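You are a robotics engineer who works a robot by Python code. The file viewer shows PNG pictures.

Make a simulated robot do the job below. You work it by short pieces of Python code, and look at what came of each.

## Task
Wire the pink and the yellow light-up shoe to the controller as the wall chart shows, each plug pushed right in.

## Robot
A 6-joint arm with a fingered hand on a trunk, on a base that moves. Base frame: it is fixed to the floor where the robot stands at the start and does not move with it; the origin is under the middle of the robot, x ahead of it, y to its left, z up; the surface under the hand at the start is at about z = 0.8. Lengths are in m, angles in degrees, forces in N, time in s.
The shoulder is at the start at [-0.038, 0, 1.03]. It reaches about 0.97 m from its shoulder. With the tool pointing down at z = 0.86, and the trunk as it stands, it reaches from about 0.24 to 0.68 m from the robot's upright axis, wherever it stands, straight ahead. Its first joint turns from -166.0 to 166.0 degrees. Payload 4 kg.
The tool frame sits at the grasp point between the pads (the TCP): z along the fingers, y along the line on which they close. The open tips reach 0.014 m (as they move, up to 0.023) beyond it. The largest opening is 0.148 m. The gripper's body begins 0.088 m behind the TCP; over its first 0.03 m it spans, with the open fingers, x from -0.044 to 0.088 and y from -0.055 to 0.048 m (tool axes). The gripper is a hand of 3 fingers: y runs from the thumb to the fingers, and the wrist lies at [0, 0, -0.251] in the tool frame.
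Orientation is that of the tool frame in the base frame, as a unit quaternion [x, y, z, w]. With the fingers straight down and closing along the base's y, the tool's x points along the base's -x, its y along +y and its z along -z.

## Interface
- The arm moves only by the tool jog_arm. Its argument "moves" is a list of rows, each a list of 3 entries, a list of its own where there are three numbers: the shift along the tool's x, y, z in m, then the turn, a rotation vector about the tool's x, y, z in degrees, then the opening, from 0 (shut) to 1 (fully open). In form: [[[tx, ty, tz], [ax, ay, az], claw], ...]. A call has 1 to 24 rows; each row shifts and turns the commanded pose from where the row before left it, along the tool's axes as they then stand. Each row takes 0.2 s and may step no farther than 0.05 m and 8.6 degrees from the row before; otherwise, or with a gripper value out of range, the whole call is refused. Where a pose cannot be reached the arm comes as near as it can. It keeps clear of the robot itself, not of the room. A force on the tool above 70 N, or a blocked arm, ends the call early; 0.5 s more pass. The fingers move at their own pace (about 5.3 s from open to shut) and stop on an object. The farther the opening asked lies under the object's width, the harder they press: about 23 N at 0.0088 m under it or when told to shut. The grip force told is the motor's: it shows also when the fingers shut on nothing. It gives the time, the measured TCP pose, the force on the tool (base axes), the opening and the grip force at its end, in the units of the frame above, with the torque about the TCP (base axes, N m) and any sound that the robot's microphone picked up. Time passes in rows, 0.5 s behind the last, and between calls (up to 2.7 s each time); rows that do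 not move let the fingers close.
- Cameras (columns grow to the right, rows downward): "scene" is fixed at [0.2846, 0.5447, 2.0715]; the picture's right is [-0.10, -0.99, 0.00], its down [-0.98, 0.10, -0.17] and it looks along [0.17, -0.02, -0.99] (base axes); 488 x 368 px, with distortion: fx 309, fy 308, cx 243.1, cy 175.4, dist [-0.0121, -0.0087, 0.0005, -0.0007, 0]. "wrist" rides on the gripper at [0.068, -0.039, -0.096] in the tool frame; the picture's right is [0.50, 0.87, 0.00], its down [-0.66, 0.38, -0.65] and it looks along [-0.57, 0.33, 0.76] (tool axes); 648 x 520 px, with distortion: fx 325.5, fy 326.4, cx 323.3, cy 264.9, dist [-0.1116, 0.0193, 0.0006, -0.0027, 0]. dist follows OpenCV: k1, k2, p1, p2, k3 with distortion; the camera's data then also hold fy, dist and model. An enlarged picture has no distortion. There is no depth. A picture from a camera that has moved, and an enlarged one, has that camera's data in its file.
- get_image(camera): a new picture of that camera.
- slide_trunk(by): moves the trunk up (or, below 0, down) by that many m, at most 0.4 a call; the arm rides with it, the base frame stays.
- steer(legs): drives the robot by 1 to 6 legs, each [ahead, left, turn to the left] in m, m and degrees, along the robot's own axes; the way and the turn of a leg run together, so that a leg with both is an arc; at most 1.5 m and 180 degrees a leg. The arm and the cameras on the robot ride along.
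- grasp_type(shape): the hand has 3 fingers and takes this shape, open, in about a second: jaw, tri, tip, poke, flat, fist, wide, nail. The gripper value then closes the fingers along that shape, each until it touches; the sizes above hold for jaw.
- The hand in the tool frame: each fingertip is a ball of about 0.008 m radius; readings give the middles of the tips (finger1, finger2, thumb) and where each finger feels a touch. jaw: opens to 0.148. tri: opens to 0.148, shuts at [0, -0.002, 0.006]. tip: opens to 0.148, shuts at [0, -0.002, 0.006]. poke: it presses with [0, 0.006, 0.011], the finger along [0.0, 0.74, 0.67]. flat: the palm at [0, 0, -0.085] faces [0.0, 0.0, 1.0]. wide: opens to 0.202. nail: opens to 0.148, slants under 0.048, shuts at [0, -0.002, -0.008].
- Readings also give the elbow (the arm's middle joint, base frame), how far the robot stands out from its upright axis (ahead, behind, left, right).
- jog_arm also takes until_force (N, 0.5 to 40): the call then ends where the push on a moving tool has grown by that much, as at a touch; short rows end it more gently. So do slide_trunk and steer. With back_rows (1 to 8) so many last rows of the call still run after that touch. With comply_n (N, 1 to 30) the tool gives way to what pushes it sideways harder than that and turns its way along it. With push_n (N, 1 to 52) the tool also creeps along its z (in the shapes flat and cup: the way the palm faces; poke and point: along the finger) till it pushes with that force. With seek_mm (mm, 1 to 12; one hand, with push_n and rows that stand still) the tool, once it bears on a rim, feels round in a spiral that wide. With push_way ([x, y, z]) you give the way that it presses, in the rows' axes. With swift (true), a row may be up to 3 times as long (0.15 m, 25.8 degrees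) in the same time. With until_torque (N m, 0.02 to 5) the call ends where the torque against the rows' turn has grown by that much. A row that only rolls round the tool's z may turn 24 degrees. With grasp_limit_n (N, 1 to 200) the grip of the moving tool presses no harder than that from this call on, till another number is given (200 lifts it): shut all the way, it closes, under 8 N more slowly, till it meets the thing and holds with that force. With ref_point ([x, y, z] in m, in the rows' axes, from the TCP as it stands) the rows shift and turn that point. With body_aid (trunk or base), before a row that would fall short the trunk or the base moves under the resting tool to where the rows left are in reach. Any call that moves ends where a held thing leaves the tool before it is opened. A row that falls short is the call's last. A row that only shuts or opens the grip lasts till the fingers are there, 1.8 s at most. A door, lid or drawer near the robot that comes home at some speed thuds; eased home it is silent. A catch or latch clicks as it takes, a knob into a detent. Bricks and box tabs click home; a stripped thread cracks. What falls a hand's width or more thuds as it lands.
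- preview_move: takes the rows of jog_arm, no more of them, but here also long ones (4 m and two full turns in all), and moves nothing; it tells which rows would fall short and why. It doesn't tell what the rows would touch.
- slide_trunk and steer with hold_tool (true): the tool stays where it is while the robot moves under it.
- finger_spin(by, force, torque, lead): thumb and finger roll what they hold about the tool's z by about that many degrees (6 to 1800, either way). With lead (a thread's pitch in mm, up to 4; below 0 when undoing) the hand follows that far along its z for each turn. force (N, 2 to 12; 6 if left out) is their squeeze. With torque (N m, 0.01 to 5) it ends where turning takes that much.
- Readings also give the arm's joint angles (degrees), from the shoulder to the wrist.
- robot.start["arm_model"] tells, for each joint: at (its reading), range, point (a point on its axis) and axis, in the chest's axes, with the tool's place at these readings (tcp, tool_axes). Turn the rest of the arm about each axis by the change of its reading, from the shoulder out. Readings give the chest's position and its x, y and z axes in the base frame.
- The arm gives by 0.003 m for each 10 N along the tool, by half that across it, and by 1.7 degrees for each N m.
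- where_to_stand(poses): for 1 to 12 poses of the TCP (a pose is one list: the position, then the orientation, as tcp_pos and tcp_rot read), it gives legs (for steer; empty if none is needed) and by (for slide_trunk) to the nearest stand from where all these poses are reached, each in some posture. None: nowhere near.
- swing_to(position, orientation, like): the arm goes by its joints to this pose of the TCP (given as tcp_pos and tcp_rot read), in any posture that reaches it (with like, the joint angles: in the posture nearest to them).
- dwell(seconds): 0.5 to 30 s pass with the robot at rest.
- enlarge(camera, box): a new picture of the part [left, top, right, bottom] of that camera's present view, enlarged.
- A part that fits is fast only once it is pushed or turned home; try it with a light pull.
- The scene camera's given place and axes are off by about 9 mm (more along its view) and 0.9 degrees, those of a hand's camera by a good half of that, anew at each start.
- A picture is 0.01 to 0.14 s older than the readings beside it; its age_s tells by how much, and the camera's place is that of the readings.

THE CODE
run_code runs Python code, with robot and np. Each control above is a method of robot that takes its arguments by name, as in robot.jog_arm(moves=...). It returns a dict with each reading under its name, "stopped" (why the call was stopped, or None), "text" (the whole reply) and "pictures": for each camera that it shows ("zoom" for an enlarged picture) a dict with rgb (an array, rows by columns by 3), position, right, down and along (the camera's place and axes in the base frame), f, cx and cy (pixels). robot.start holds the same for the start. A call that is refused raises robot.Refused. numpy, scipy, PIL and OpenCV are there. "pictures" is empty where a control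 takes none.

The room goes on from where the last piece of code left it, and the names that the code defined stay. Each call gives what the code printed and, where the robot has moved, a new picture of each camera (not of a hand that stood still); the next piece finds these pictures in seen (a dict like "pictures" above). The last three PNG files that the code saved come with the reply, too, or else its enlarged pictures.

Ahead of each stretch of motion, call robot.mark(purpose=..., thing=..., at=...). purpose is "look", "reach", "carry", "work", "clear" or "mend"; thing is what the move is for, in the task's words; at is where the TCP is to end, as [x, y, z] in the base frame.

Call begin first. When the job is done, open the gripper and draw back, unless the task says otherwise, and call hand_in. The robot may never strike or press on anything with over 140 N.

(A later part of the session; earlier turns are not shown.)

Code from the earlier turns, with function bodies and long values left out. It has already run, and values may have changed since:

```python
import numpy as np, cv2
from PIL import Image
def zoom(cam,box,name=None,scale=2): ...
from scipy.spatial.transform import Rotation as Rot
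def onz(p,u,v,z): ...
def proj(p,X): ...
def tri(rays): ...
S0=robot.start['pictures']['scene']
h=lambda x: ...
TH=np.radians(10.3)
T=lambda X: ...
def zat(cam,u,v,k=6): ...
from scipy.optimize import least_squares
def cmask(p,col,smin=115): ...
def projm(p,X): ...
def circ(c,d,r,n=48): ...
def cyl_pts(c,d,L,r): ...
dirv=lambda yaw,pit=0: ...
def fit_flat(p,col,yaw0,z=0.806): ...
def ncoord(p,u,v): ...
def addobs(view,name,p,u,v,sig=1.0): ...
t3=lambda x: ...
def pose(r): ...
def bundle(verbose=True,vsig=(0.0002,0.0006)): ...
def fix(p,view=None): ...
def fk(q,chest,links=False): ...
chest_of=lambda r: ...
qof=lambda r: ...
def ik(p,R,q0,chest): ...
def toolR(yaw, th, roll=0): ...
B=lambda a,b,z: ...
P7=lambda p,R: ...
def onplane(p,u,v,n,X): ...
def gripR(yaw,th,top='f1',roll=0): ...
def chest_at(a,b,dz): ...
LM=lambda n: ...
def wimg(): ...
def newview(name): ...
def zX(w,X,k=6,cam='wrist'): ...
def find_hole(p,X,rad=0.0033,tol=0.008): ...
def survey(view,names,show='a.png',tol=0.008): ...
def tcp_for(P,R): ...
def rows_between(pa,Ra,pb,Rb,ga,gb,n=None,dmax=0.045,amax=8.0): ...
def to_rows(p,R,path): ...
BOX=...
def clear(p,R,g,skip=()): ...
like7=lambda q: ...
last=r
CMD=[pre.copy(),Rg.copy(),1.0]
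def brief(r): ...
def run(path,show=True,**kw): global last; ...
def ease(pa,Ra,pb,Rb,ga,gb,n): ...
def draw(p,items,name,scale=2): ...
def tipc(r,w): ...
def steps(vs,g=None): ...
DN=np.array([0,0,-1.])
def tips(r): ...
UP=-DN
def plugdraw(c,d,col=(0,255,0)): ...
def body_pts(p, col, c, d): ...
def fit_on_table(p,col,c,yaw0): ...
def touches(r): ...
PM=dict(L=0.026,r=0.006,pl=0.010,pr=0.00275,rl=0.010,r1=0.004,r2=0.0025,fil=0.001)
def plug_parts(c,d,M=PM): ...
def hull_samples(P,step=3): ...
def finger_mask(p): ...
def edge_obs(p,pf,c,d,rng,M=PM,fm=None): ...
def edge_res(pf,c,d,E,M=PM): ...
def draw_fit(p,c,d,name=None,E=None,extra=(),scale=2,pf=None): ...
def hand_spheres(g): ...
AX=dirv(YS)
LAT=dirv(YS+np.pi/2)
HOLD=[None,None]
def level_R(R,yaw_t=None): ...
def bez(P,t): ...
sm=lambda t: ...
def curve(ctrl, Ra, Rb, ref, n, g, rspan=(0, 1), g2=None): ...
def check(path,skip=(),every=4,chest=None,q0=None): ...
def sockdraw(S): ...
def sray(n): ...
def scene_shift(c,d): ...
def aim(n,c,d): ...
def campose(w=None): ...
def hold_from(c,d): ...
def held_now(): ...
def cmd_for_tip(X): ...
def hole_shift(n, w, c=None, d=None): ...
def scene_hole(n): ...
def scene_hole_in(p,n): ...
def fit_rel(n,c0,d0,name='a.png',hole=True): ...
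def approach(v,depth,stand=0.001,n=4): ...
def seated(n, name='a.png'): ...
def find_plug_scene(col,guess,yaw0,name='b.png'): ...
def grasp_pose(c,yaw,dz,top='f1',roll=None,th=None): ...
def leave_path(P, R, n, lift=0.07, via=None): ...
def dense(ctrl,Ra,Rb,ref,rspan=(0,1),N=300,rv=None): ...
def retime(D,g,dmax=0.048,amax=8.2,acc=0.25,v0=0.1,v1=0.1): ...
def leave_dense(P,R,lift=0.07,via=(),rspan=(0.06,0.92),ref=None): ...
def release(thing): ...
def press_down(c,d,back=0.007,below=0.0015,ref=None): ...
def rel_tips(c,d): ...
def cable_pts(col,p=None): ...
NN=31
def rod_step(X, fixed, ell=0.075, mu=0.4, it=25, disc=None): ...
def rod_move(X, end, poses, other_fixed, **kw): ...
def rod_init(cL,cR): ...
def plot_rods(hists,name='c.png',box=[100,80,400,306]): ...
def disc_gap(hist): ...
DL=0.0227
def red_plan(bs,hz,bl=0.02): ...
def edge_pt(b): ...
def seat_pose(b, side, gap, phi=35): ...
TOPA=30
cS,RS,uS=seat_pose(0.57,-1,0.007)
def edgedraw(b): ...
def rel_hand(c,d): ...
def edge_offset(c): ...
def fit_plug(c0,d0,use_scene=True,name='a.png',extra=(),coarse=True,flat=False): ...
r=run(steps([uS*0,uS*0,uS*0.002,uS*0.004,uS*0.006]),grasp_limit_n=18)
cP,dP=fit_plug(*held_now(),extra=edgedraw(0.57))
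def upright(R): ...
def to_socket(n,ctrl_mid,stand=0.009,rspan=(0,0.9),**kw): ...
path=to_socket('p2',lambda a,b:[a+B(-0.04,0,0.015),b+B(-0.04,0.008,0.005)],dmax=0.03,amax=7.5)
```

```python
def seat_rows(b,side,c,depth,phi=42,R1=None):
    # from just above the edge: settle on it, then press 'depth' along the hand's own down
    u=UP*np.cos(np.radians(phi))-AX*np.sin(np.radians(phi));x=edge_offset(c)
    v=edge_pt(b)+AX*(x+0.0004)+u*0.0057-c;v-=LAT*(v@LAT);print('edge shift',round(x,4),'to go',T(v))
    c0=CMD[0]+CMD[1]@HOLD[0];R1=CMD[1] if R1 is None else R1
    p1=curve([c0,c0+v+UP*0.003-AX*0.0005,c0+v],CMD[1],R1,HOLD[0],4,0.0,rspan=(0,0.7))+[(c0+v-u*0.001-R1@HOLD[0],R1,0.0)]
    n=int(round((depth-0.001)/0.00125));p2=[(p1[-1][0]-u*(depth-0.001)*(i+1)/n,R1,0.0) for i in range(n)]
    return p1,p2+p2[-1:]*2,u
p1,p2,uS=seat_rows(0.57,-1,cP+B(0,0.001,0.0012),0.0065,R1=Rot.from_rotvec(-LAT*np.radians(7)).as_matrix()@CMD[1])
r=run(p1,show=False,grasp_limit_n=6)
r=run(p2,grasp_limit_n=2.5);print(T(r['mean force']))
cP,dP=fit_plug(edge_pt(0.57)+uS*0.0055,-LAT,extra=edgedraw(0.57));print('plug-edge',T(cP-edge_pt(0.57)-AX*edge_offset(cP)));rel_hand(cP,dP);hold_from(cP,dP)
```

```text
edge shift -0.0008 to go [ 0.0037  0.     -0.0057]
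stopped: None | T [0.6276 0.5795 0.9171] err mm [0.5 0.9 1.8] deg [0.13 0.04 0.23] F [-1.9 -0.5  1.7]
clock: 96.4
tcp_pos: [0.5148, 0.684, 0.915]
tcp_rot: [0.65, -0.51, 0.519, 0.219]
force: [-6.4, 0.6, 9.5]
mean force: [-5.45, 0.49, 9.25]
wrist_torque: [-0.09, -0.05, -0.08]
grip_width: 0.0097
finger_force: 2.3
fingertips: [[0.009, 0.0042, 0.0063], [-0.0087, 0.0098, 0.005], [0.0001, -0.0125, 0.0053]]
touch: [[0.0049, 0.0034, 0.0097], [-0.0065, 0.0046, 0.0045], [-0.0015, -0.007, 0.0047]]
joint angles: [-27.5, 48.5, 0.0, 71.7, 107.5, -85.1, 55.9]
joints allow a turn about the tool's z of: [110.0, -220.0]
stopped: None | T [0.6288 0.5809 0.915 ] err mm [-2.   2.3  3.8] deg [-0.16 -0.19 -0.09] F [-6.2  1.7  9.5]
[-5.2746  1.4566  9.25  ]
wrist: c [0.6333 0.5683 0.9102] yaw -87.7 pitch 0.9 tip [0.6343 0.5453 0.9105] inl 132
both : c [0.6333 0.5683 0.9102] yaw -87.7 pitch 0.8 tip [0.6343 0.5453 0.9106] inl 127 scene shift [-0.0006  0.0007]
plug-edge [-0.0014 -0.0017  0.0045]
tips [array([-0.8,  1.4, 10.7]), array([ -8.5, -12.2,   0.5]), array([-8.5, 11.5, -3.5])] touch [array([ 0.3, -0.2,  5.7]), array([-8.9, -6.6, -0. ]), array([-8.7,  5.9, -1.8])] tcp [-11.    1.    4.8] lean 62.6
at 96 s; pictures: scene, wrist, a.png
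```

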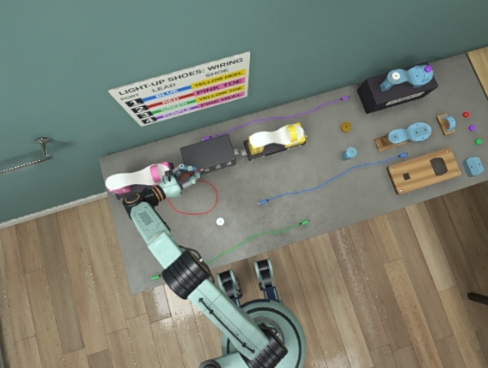

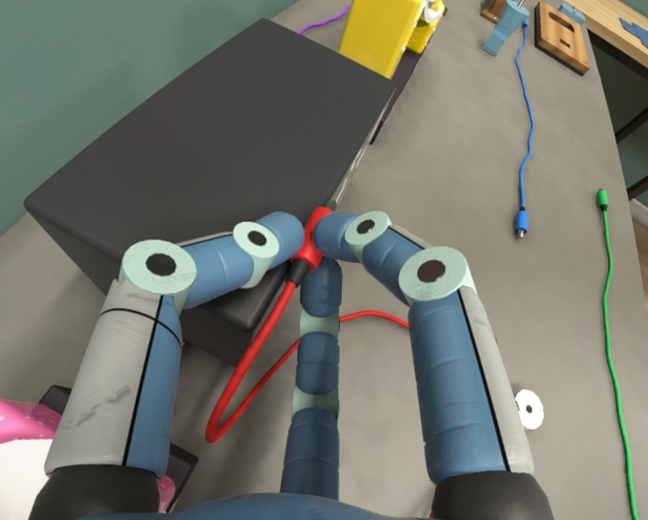

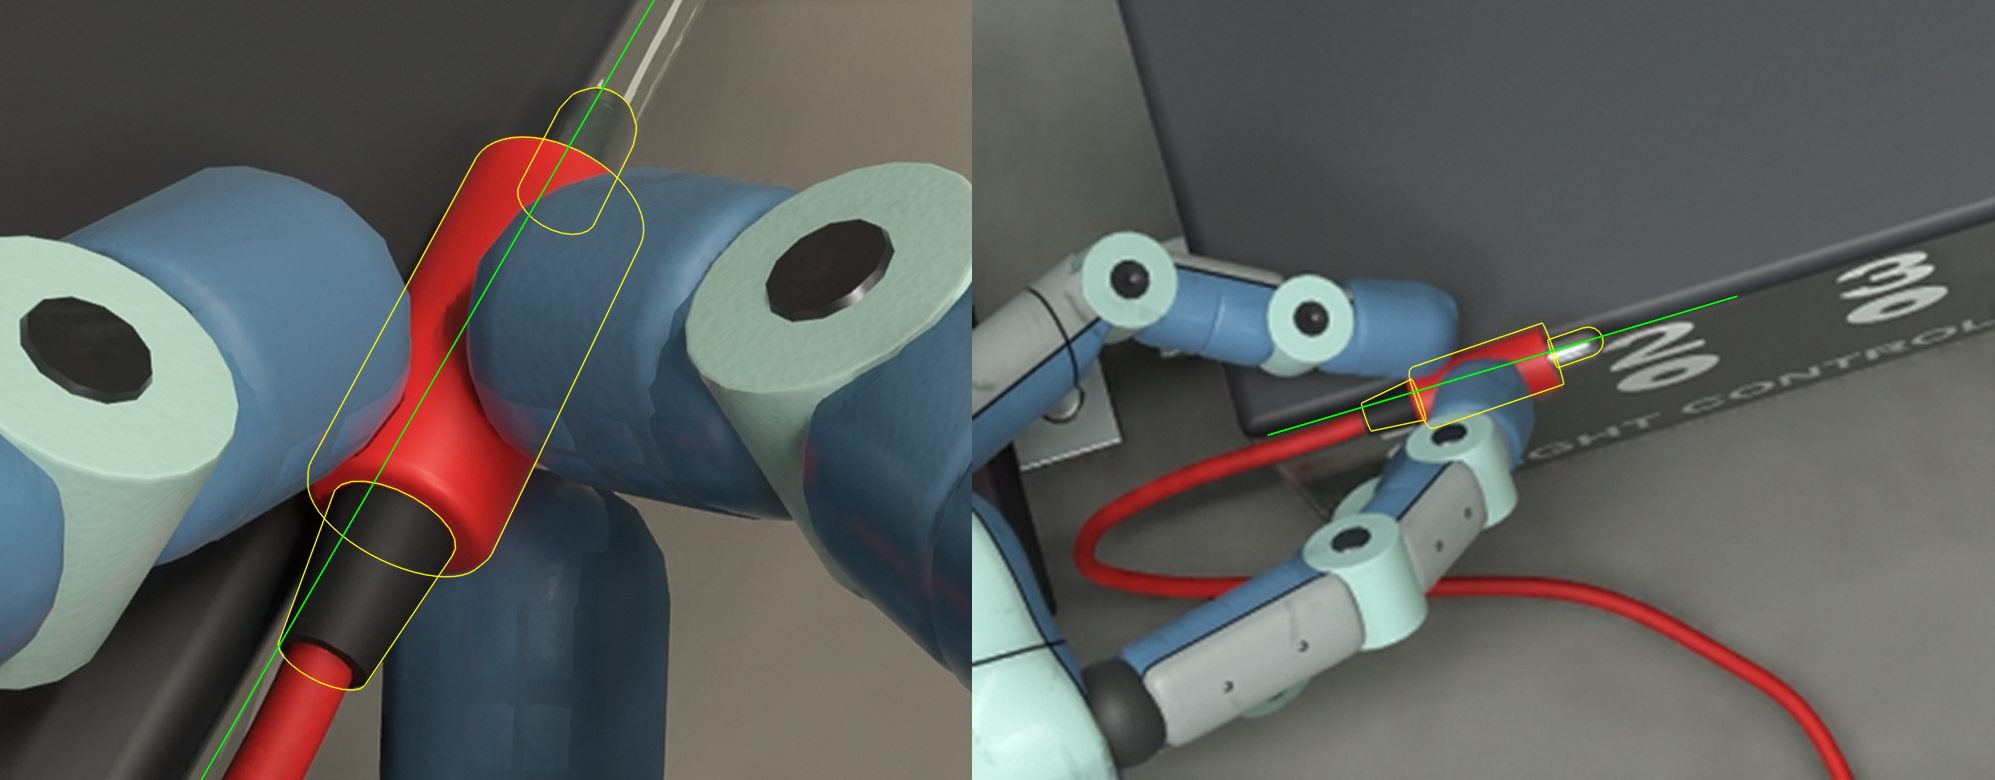

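```python
r=run(steps([-uS*0.001,-uS*0.001]),show=False)
r=run(steps([uS*0,uS*0.001,uS*0.003,uS*0.005,uS*0.006]),grasp_limit_n=16)
cP,dP=fit_plug(*held_now(),extra=edgedraw(0.57));rel_hand(cP,dP);hold_from(cP,dP)
```

```text
stopped: None | T [0.6306 0.5811 0.9137] err mm [-1.6  2.5  4. ] deg [-0.26 -0.19 -0.21] F [-7.3  3.8  8.9]
clock: 98.5
tcp_pos: [0.5084, 0.6803, 0.9207]
tcp_rot: [0.652, -0.51, 0.517, 0.218]
force: [0.9, -0.3, 0.6]
wrist_torque: [0.0, -0.02, -0.02]
grip_width: 0.0093
finger_force: 11.3
fingertips: [[0.0085, 0.0042, 0.0057], [-0.01, 0.0093, 0.0046], [0.0002, -0.0115, 0.0053]]
touch: [[0.0032, 0.0028, 0.0088], [-0.0062, 0.0048, 0.0054], [-0.0022, -0.0059, 0.0048]]
joint angles: [-27.8, 46.4, 0.0, 74.6, 107.6, -84.7, 56.7]
joints allow a turn about the tool's z of: [110.0, -230.0]
stopped: None | T [0.6218 0.5784 0.9207] err mm [-0.3 -0.2 -0.2] deg [0.09 0.02 0.03] F [ 0.8 -0.5  0.6]
wrist: c [0.6267 0.5697 0.92  ] yaw -87.7 pitch -7.6 tip [0.6276 0.5469 0.917 ] inl 70
both : c [0.6267 0.5697 0.9201] yaw -87.6 pitch -8.3 tip [0.6276 0.547  0.9168] inl 62 scene shift [-0.0007  0.    ]
tips [array([ 0.2, -1.9,  9. ]), array([ -4.9, -15.6,  -3.4]), array([-5.9,  7.5, -4.7])] touch [array([ 1.3, -3.2,  3. ]), array([-4.1, -9.8, -2.6]), array([-5.8,  1.4, -4. ])] tcp [-8.4 -2.8  2.2] lean 69.3
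at 98 s; pictures: scene, wrist, a.png
```

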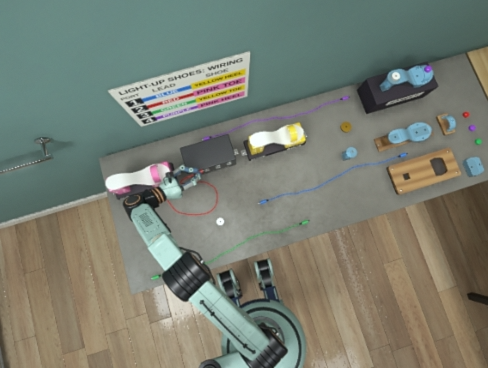

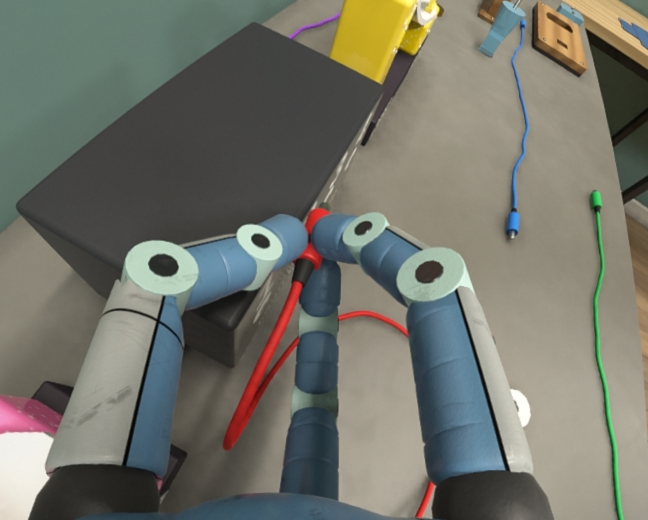

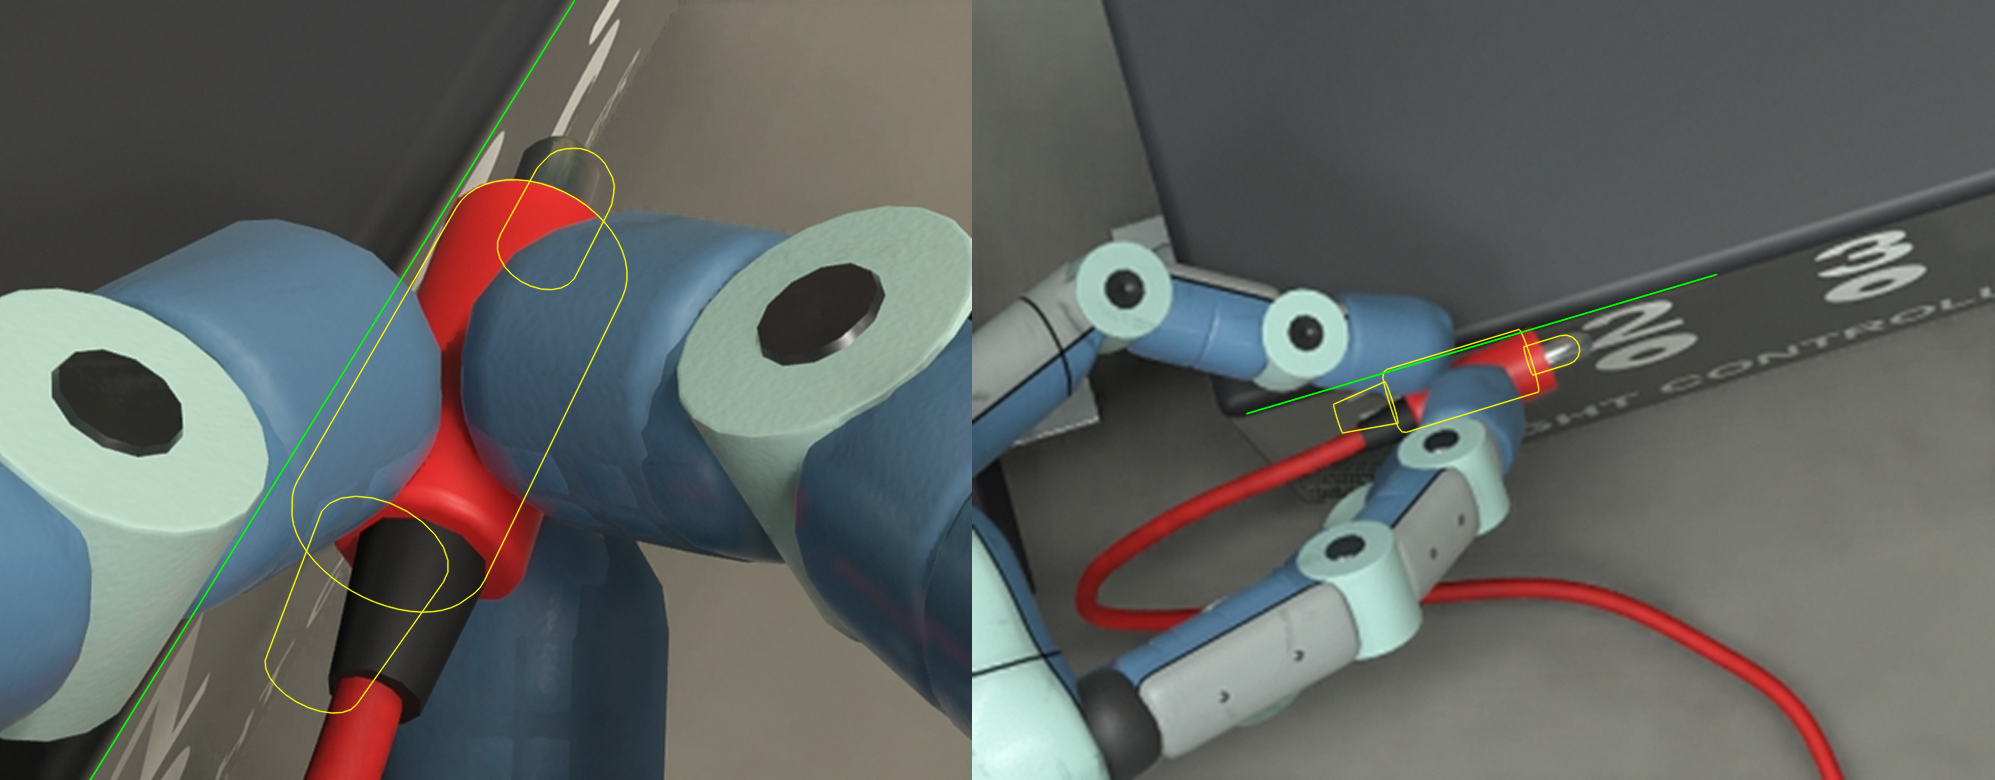

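```python
def fit_held(col,name='a.png',extra=(),use_scene=True):
    # coarse search on the colour mask, started from the fingertips, then the edge fit
    pc,Rc=campose();w=wimg();e=Rc@dirv(np.radians(TOPA));lft=np.cross(e,Rc[:,2]);tp=np.array([pc+Rc@t for t in last['fingertips']])
    mid=tp[[1,2]].mean(0) if TOPA==30 else tp[[0,1]].mean(0)
    zw=zat('wrist',*proj(fix(w),mid+Rc[:,2]*0.007),k=4.2);pf=fix(zw);fm=finger_mask(zw)[::3,::3]>0
    m=cmask(zw,col,160 if col=='blue' else 115)[::3,::3]>0;V=zw['rgb'].max(2)[::3,::3];best=[]
    from itertools import product
    for th,yw,back,up,la in product(range(52,86,4),(-4,0,4),(0.005,0.0075,0.01),(-0.003,-0.0015,0,0.0015,0.003),(0,)):
        t=np.radians(th);d=np.sin(t)*Rc[:,2]+np.cos(t)*e;n=np.sin(t)*e-np.cos(t)*Rc[:,2];d=d+lft*np.radians(yw);d/=np.linalg.norm(d);c=mid+d*back+n*up
        ms=[]
        for X in (np.vstack([circ(c+d*0.013,d,0.006,16),circ(c-d*0.013,d,0.0058,16)]),np.vstack([circ(c-d*0.013,d,0.004,12),circ(c-d*0.023,d,0.00275,12)]),np.vstack([circ(c-d*0.023,d,0.002,8),circ(c-d*0.03,d,0.002,8)])):
            k=np.zeros(m.shape,np.uint8);cv2.fillConvexPoly(k,cv2.convexHull(np.round(projm(pf,X)/3).astype(np.int32)),1);ms.append(k>0)
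        pr=((ms[0]&~ms[1])|ms[2])&~fm
        best.append(((pr&m).sum()-(pr&~m).sum()-(ms[1]&~ms[2]&m).sum(),c,d))
    _,c,d=max(best,key=lambda t:t[0])
    c,d=fit_plug(c,d,name=name,extra=extra,use_scene=use_scene);rel_hand(c,d);hold_from(c,d);return c,d
cP,dP=fit_held('red')
```

```text
wrist: c [0.6261 0.5662 0.9153] yaw -81.3 pitch -5.4 tip [0.6296 0.5435 0.9131] inl 113
both : c [0.6261 0.5663 0.9155] yaw -81.3 pitch -5.6 tip [0.6295 0.5437 0.9133] inl 111 scene shift [-0.0001  0.0006]
tips [array([-4.1,  2.2, 11.5]), array([-10.3, -11.4,  -0.7]), array([-8.5, 11.6, -2.9])] touch [array([-2.9,  0.5,  5.5]), array([-8.8, -5.7, -0.1]), array([-9.2,  5.6, -1.9])] tcp [-12.5   2.    4.3] lean 71.2
at 98 s; pictures: a.png
```

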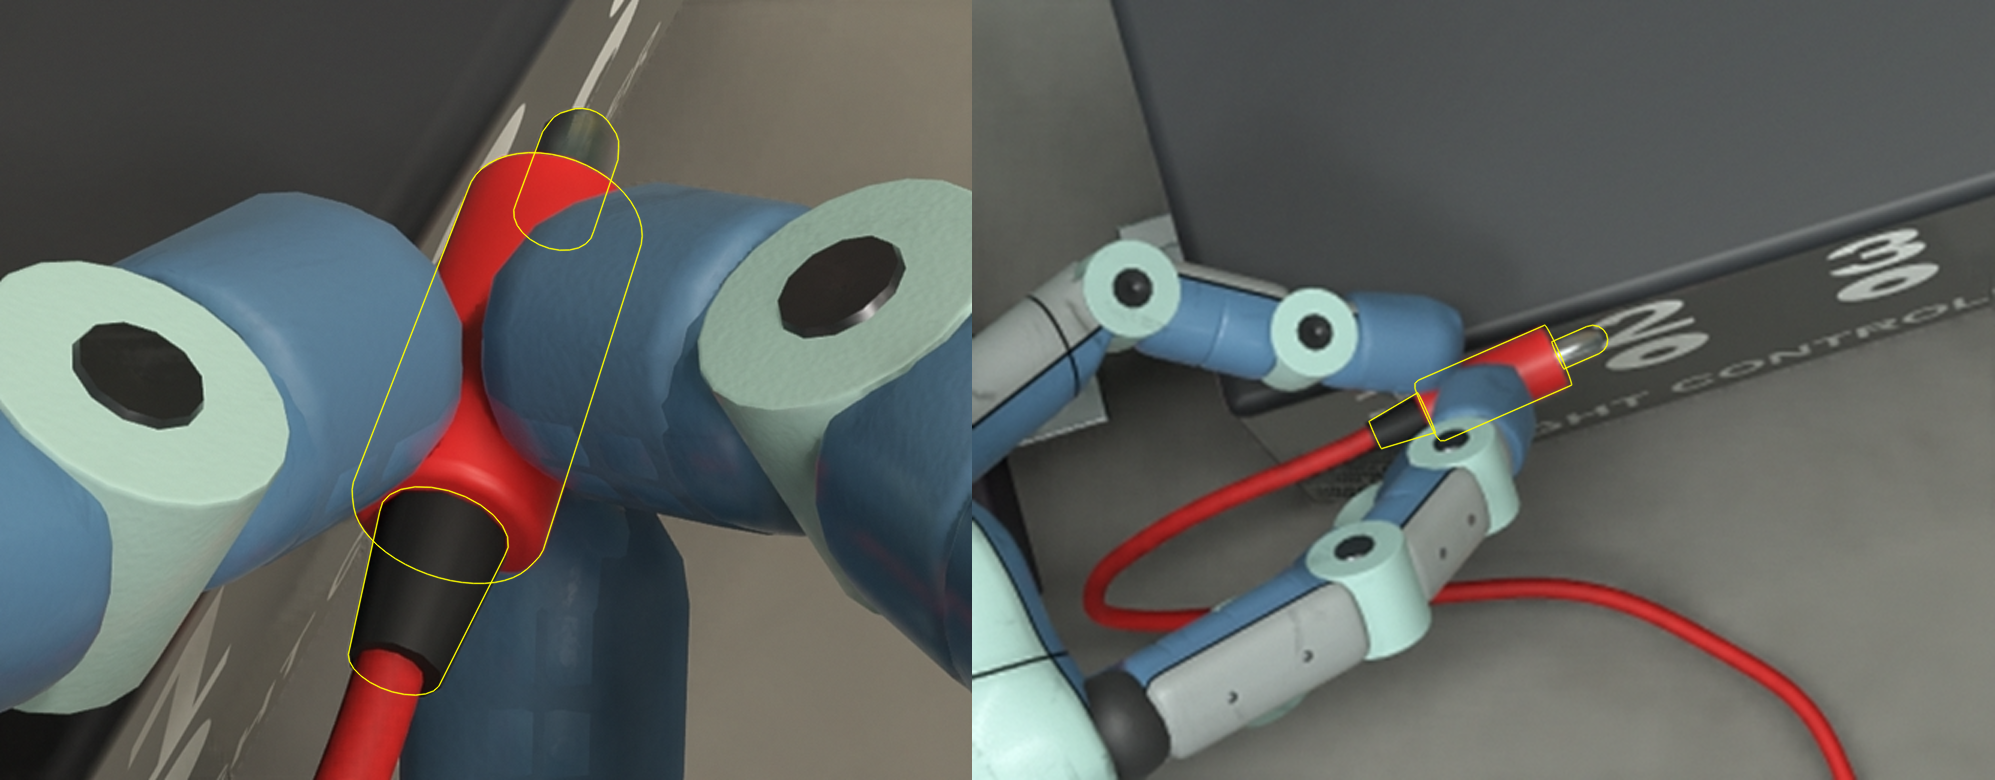

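```python
path=to_socket('p2',lambda a,b:[a+B(-0.04,0,0.01),b+B(-0.04,0.008,0.005)],dmax=0.03,amax=7.5);check(path)
robot.mark(purpose='carry',thing='red lead plug to port 2',at=[float(x) for x in path[-1][0]])
r=run(path+path[-1:])
cP,dP=fit_held('red',name=None,use_scene=False)
v,dH=fit_rel('p2',cP,dP)
```

```text
rows 17 step 0.009 7.4 ikerr 0.0 margin [135.  72.  14.  56.  30. 110.] min|J5| 65 max dq 10 end [ -7.  33. 130.  11. -65.  56.] clear (0.0097, 'tip1', 'ctrl') at row 0
clock: 101.9
tcp_pos: [0.4677, 0.6417, 0.8681]
tcp_rot: [0.775, 0.207, 0.581, 0.137]
force: [0.6, 0.7, -0.2]
wrist_torque: [0.01, -0.02, -0.01]
grip_width: 0.0
finger_force: 3.1
fingertips: [[0.0047, 0.0041, 0.0072], [-0.0079, 0.0044, 0.0065], [0.0003, -0.0079, 0.0074]]
joint angles: [-10.8, 32.0, 0.0, 132.5, 19.6, -69.3, 58.1]
joints allow a turn about the tool's z of: [110.0, -230.0]
stopped in row 14: the held thing left the tool; the commanded pose is now the measured one
stopped: stopped in row 14: the held thing left the tool; the commanded pose is now the measured one | T [0.5749 0.5477 0.8681] err mm [-16.1   7.5   7.9] deg [ 3.1  -1.43 -5.43] F [ 0.7  0.6 -0.2]
wrist: c [0.5748 0.56   0.8651] yaw -2.7 pitch -26.9 tip [0.5953 0.559  0.8547] inl 44
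tips [array([  5.3, -13.1,  10.9]), array([  6.1, -19.5,   0.1]), array([ 8. , -4.9,  1.4])] touch [] tcp [ -0.5 -11.3   3.6] lean 78.5
wrist: c [0.576  0.5591 0.8639] yaw -2.8 pitch -26.9 tip [0.5965 0.5582 0.8535] inl 47
hole whole [-0.1  0.3 -0.5] ss [-0.  -0.3 -0. ] los 0.1 scene inl 10 | socket-tip mm (fwd,left,up) [ 40.6 -20.7  -0.7] yaw -3.2 pitch -27.2
at 102 s; pictures: scene, wrist, a.png
```

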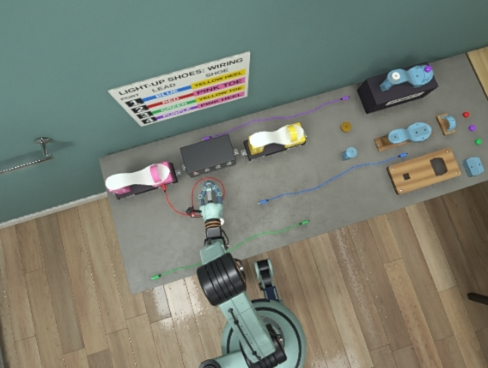

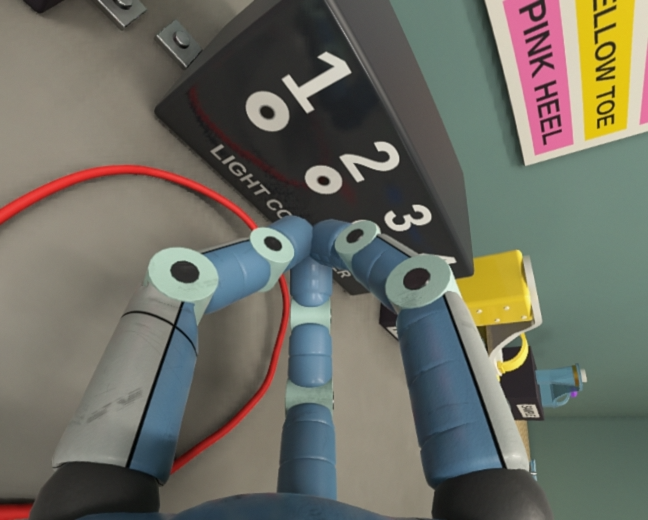

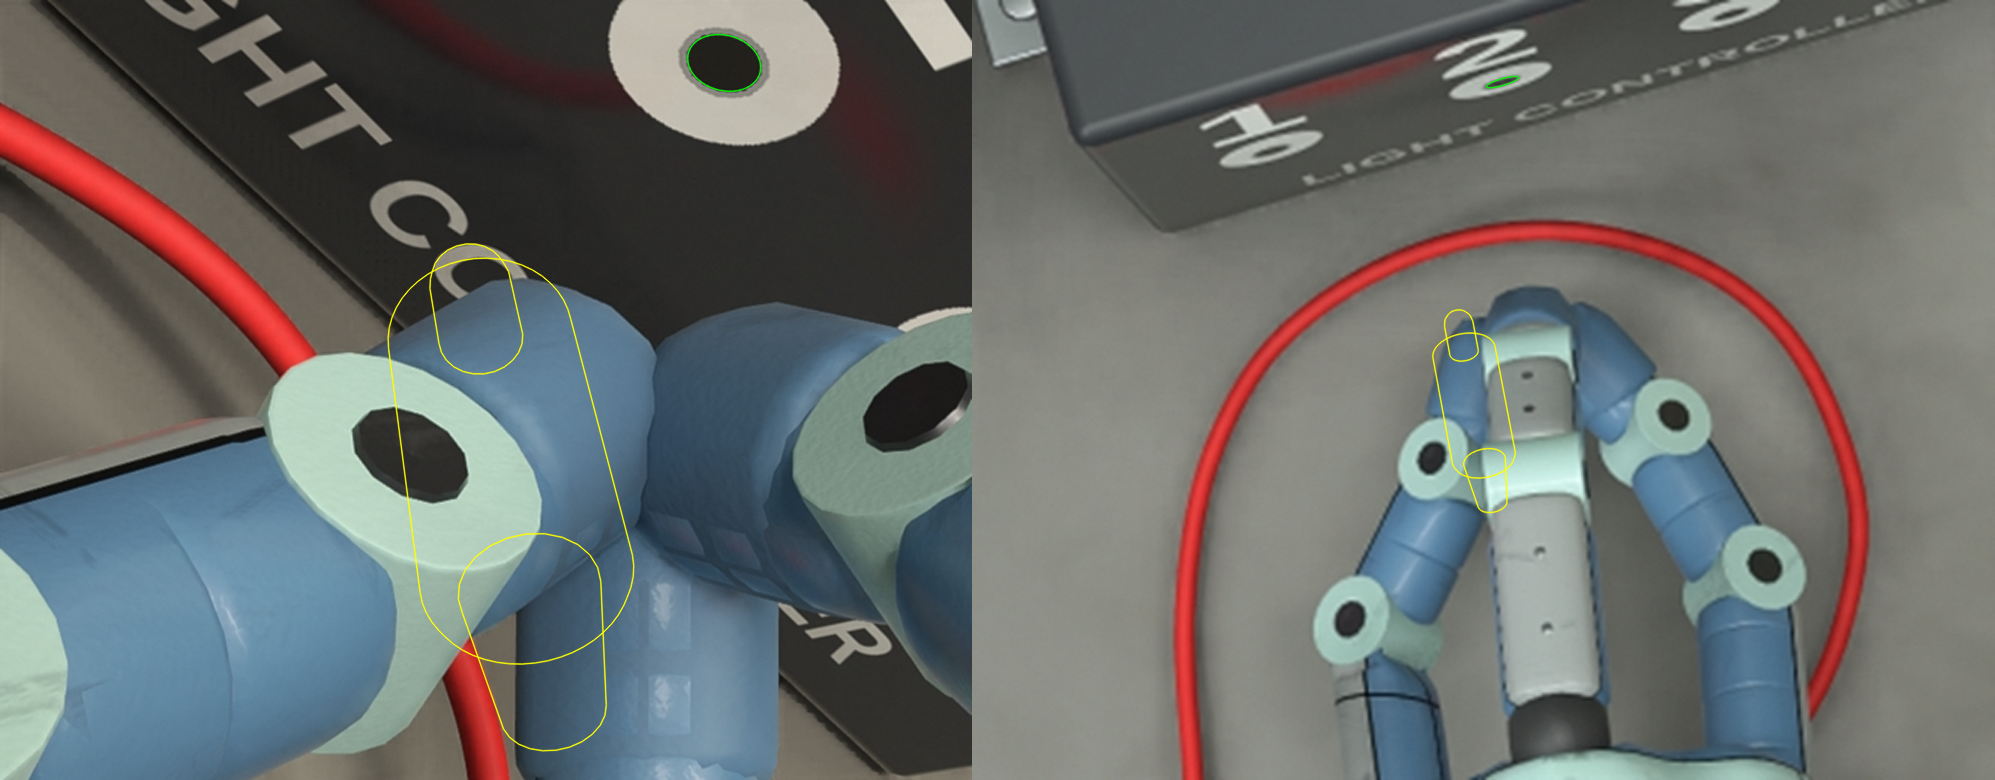

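```python
zs=zoom('scene',[155,165,255,240],'a.png')
zw=zoom('wrist',[0,300,270,520],'b.png')
```

```text
at 102 s; pictures: a.png, b.png
```

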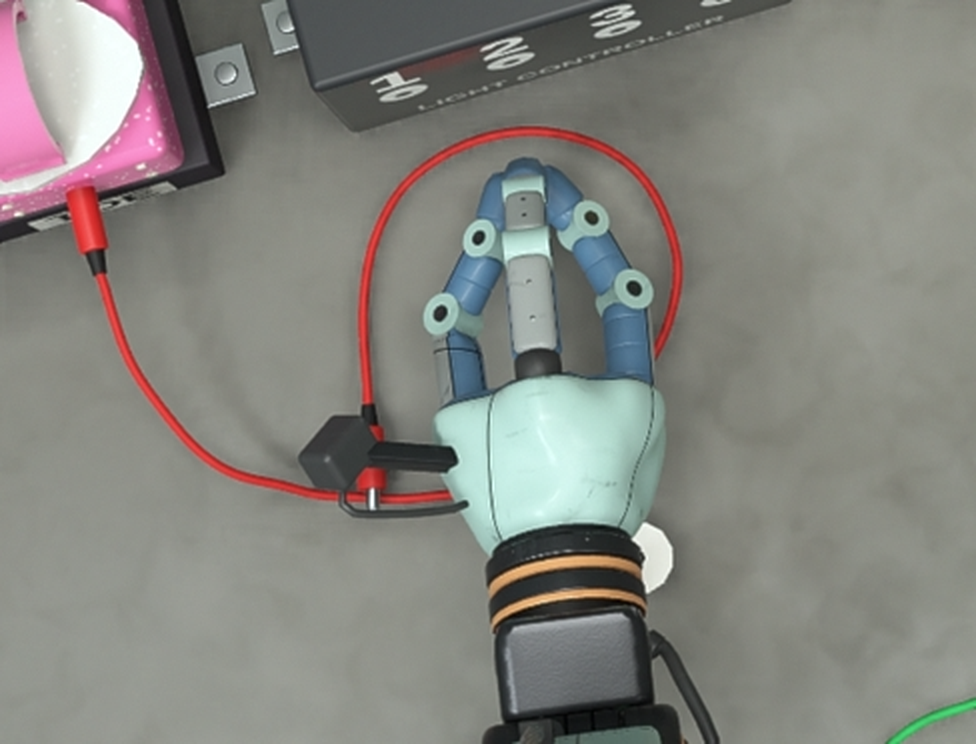

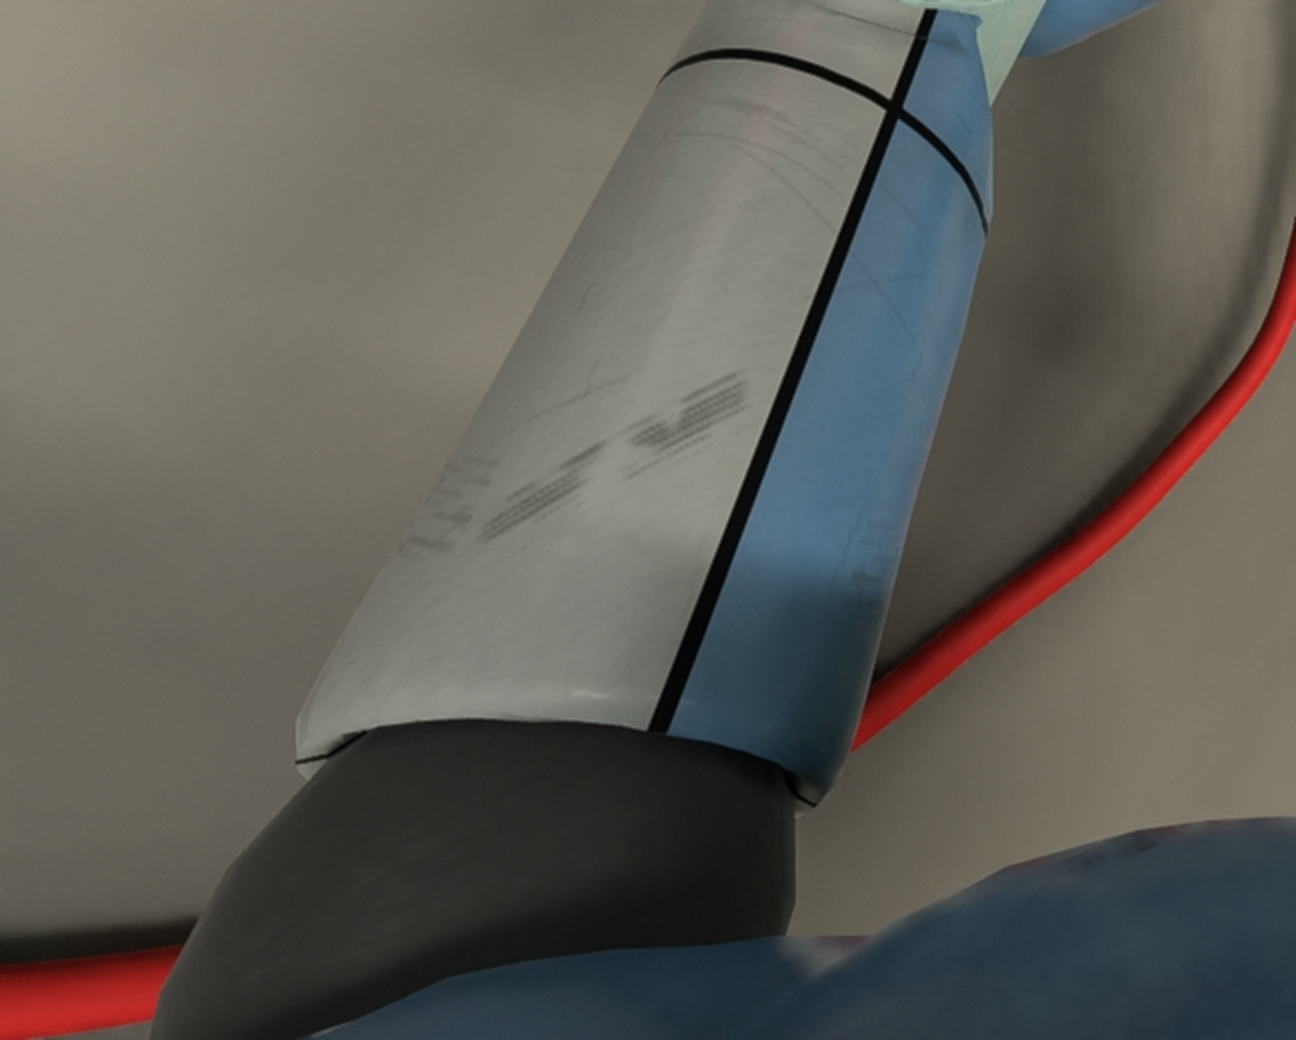

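```python
def resample(P,n):
    from scipy.interpolate import CubicSpline
    P=np.array(P);s=np.r_[0,np.cumsum(np.linalg.norm(np.diff(P,axis=0),axis=1))];Q=CubicSpline(s,P)(np.linspace(0,s[-1],600))
    s=np.r_[0,np.cumsum(np.linalg.norm(np.diff(Q,axis=0),axis=1))];print('length',s[-1].round(3))
    return np.stack([np.interp(np.linspace(0,s[-1],n),s,Q[:,k]) for k in range(3)],1)
uvz=[(100,272,.854),(130,360,.845),(190,440,.822),(240,477,.808),(340,495,.802),(450,495,.802),(555,462,.802),(620,412,.802),(660,350,.802),(678,270,.805),(655,190,.81),(600,145,.815),(530,131,.818),(450,152,.82),(390,205,.82),(366,280,.817),(365,350,.812),(369,405,.808)]
Pc=[T(onz(fix(zs),h(u),h(v),z)) for u,v,z in uvz];Xc=resample(Pc,NN-4)
tipR=T(onz(fix(zs),h(374),h(510),0.807));dd=tipR-Xc[-1];dd/=np.linalg.norm(dd);print(Xc[-1]+dd*DL,np.degrees(np.arctan2(dd[1],dd[0])))
X2=np.vstack([Xc[0]+[2*DL,0,0],Xc[0]+[DL,0,0],Xc,Xc[-1]+dd*DL,Xc[-1]+dd*2*DL])
def stroke(X,pts,**kw):
    hist=[X]
    for a,b in zip(pts,pts[1:]):
        n=int(np.linalg.norm(np.subtract(b,a))/0.002)
        for k in range(1,n+1):
            f=np.add(a,np.subtract(b,a)*k/n);BOX['finger']=([f[0]-0.01,f[1]-0.004,0.7],[f[0]+0.01,f[1]+0.004,0.9])
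            X=rod_step(X,{i:X[i].copy() for i in range(3)},**kw)
            if k%20==0 or k==n:hist.append(X)
    del BOX['finger']
    for _ in range(10):X=rod_step(X,{i:X[i].copy() for i in range(3)},**kw)
    return hist+[X]
hs=[]
for kw,col in zip([dict(ell=0.06,mu=0.35),dict(ell=0.07,mu=0.3)],[(0,0,255),(0,140,0)]):
    hh=stroke(X2,[(0.545,0.55),(0.52,0.42),(0.51,0.30)],**kw);hs.append((hh,col));print(disc_gap(hh));print([(X[-2][:2].round(3).tolist(),int(np.degrees(np.arctan2(*(X[-1]-X[-2])[1::-1])))) for X in hh])
plot_rods(hs)
```

```text
length 0.597
[0.4991 0.6423 0.8075] 167.24832301785668
[36 35 43 70 86 61 59 57 56]
[([0.499, 0.642], 167), ([0.499, 0.643], 167), ([0.5, 0.643], 164), ([0.502, 0.643], 135), ([0.503, 0.642], 128), ([0.504, 0.642], 126), ([0.504, 0.641], 126), ([0.504, 0.641], 126), ([0.505, 0.641], 126)]
[36 34 42 70 85 46 45 43 42]
[([0.499, 0.642], 167), ([0.499, 0.643], 166), ([0.501, 0.647], 154), ([0.509, 0.646], 124), ([0.513, 0.639], 118), ([0.514, 0.638], 125), ([0.514, 0.638], 127), ([0.515, 0.638], 129), ([0.515, 0.638], 130)]
at 102 s; pictures: c.png
```

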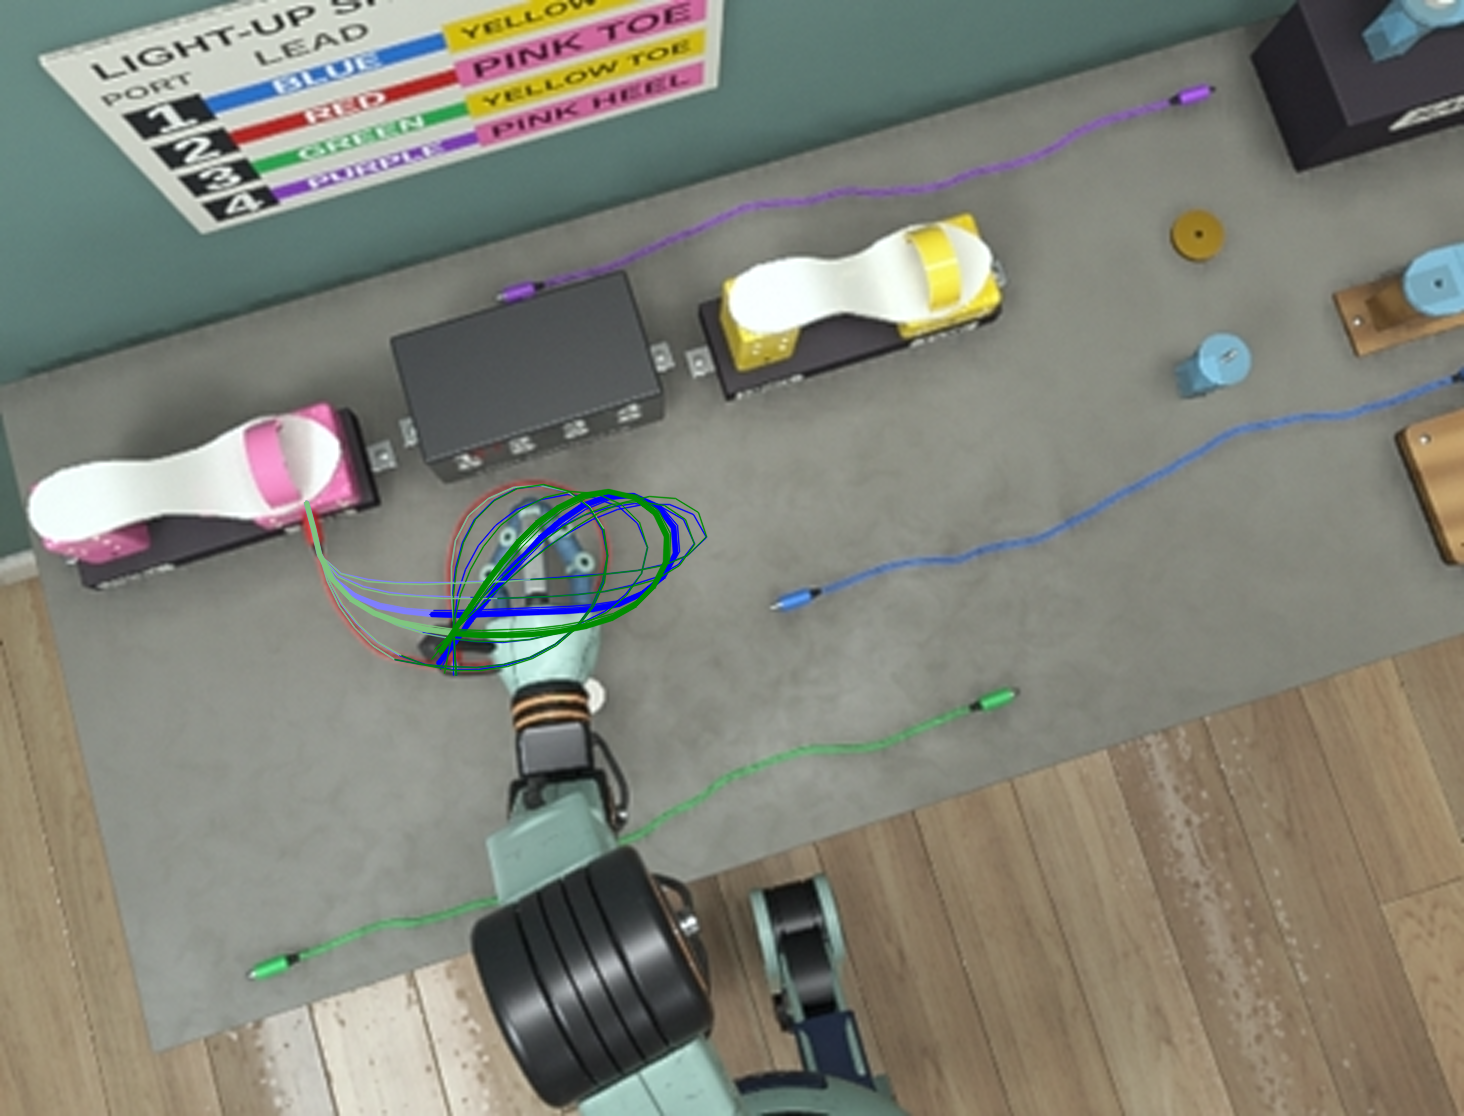

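```python
import inspect, types
names=[k for k,v in list(globals().items()) if isinstance(v,types.FunctionType)]
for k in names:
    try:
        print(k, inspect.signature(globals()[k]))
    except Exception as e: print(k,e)
r1=robot.get_image(camera='scene'); r2=robot.get_image(camera='wrist')
print(r2['text'])
from PIL import Image
Image.fromarray(r1['pictures']['scene']['rgb']).resize((976,736)).save('s.png')
Image.fromarray(r2['pictures']['wrist']['rgb']).save('w.png')
```

```text
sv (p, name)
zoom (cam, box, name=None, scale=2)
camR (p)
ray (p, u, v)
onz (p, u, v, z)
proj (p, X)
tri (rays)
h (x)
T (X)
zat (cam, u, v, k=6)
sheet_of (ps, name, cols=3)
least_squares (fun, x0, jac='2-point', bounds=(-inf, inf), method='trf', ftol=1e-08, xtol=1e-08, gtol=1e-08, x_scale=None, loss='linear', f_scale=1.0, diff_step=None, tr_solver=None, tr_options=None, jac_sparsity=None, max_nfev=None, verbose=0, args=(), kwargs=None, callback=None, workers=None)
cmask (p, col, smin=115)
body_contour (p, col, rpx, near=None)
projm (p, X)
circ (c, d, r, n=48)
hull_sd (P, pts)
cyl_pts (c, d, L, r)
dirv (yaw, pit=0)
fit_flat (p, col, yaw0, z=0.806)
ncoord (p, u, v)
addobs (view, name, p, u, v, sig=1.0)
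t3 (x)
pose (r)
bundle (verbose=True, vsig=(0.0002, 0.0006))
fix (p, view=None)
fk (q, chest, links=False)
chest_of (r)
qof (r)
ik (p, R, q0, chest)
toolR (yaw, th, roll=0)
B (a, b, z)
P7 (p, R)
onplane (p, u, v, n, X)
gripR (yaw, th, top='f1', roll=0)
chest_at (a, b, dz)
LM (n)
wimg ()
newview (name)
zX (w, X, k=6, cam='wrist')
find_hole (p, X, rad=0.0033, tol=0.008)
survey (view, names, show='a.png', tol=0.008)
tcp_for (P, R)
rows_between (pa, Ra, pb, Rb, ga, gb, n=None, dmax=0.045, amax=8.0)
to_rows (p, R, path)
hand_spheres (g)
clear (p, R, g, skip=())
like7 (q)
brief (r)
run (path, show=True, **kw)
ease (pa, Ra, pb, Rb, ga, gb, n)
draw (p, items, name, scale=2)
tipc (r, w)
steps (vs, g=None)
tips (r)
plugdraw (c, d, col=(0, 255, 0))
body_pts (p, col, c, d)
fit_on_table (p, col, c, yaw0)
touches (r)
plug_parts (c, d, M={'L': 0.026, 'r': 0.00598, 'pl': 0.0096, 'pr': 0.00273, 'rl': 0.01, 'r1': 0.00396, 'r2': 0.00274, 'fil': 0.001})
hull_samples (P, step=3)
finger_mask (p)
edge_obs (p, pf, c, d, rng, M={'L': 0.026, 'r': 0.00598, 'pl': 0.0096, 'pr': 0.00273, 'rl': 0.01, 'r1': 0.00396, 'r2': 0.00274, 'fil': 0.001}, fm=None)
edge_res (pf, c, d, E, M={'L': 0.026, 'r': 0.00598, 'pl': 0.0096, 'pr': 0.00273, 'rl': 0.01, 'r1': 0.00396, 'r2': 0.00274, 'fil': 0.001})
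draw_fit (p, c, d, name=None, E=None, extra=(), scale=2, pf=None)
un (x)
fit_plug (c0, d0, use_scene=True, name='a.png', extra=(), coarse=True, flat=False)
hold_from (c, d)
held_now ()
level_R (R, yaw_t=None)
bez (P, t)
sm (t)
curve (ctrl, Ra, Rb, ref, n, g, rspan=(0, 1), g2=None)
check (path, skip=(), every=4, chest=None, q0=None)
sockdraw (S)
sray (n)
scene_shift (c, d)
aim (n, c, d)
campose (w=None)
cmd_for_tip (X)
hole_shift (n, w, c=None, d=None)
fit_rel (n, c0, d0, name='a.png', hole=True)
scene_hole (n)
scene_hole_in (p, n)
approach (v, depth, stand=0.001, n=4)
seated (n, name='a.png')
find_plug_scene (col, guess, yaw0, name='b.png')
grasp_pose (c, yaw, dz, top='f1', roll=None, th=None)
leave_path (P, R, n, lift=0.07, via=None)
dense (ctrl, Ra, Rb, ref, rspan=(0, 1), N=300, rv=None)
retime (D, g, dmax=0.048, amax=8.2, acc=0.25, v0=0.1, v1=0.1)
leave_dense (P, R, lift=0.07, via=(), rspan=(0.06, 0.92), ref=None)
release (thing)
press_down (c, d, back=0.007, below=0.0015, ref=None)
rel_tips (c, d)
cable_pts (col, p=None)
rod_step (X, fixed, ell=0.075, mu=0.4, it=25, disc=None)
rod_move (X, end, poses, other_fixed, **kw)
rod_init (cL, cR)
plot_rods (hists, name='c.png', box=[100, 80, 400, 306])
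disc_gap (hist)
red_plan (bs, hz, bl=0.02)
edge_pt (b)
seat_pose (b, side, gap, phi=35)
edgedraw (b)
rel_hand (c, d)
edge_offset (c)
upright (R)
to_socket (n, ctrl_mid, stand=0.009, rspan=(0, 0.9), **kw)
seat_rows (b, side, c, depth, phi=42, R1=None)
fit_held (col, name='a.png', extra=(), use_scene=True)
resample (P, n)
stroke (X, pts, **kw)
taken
at 102 s; pictures: s.png, w.png
```

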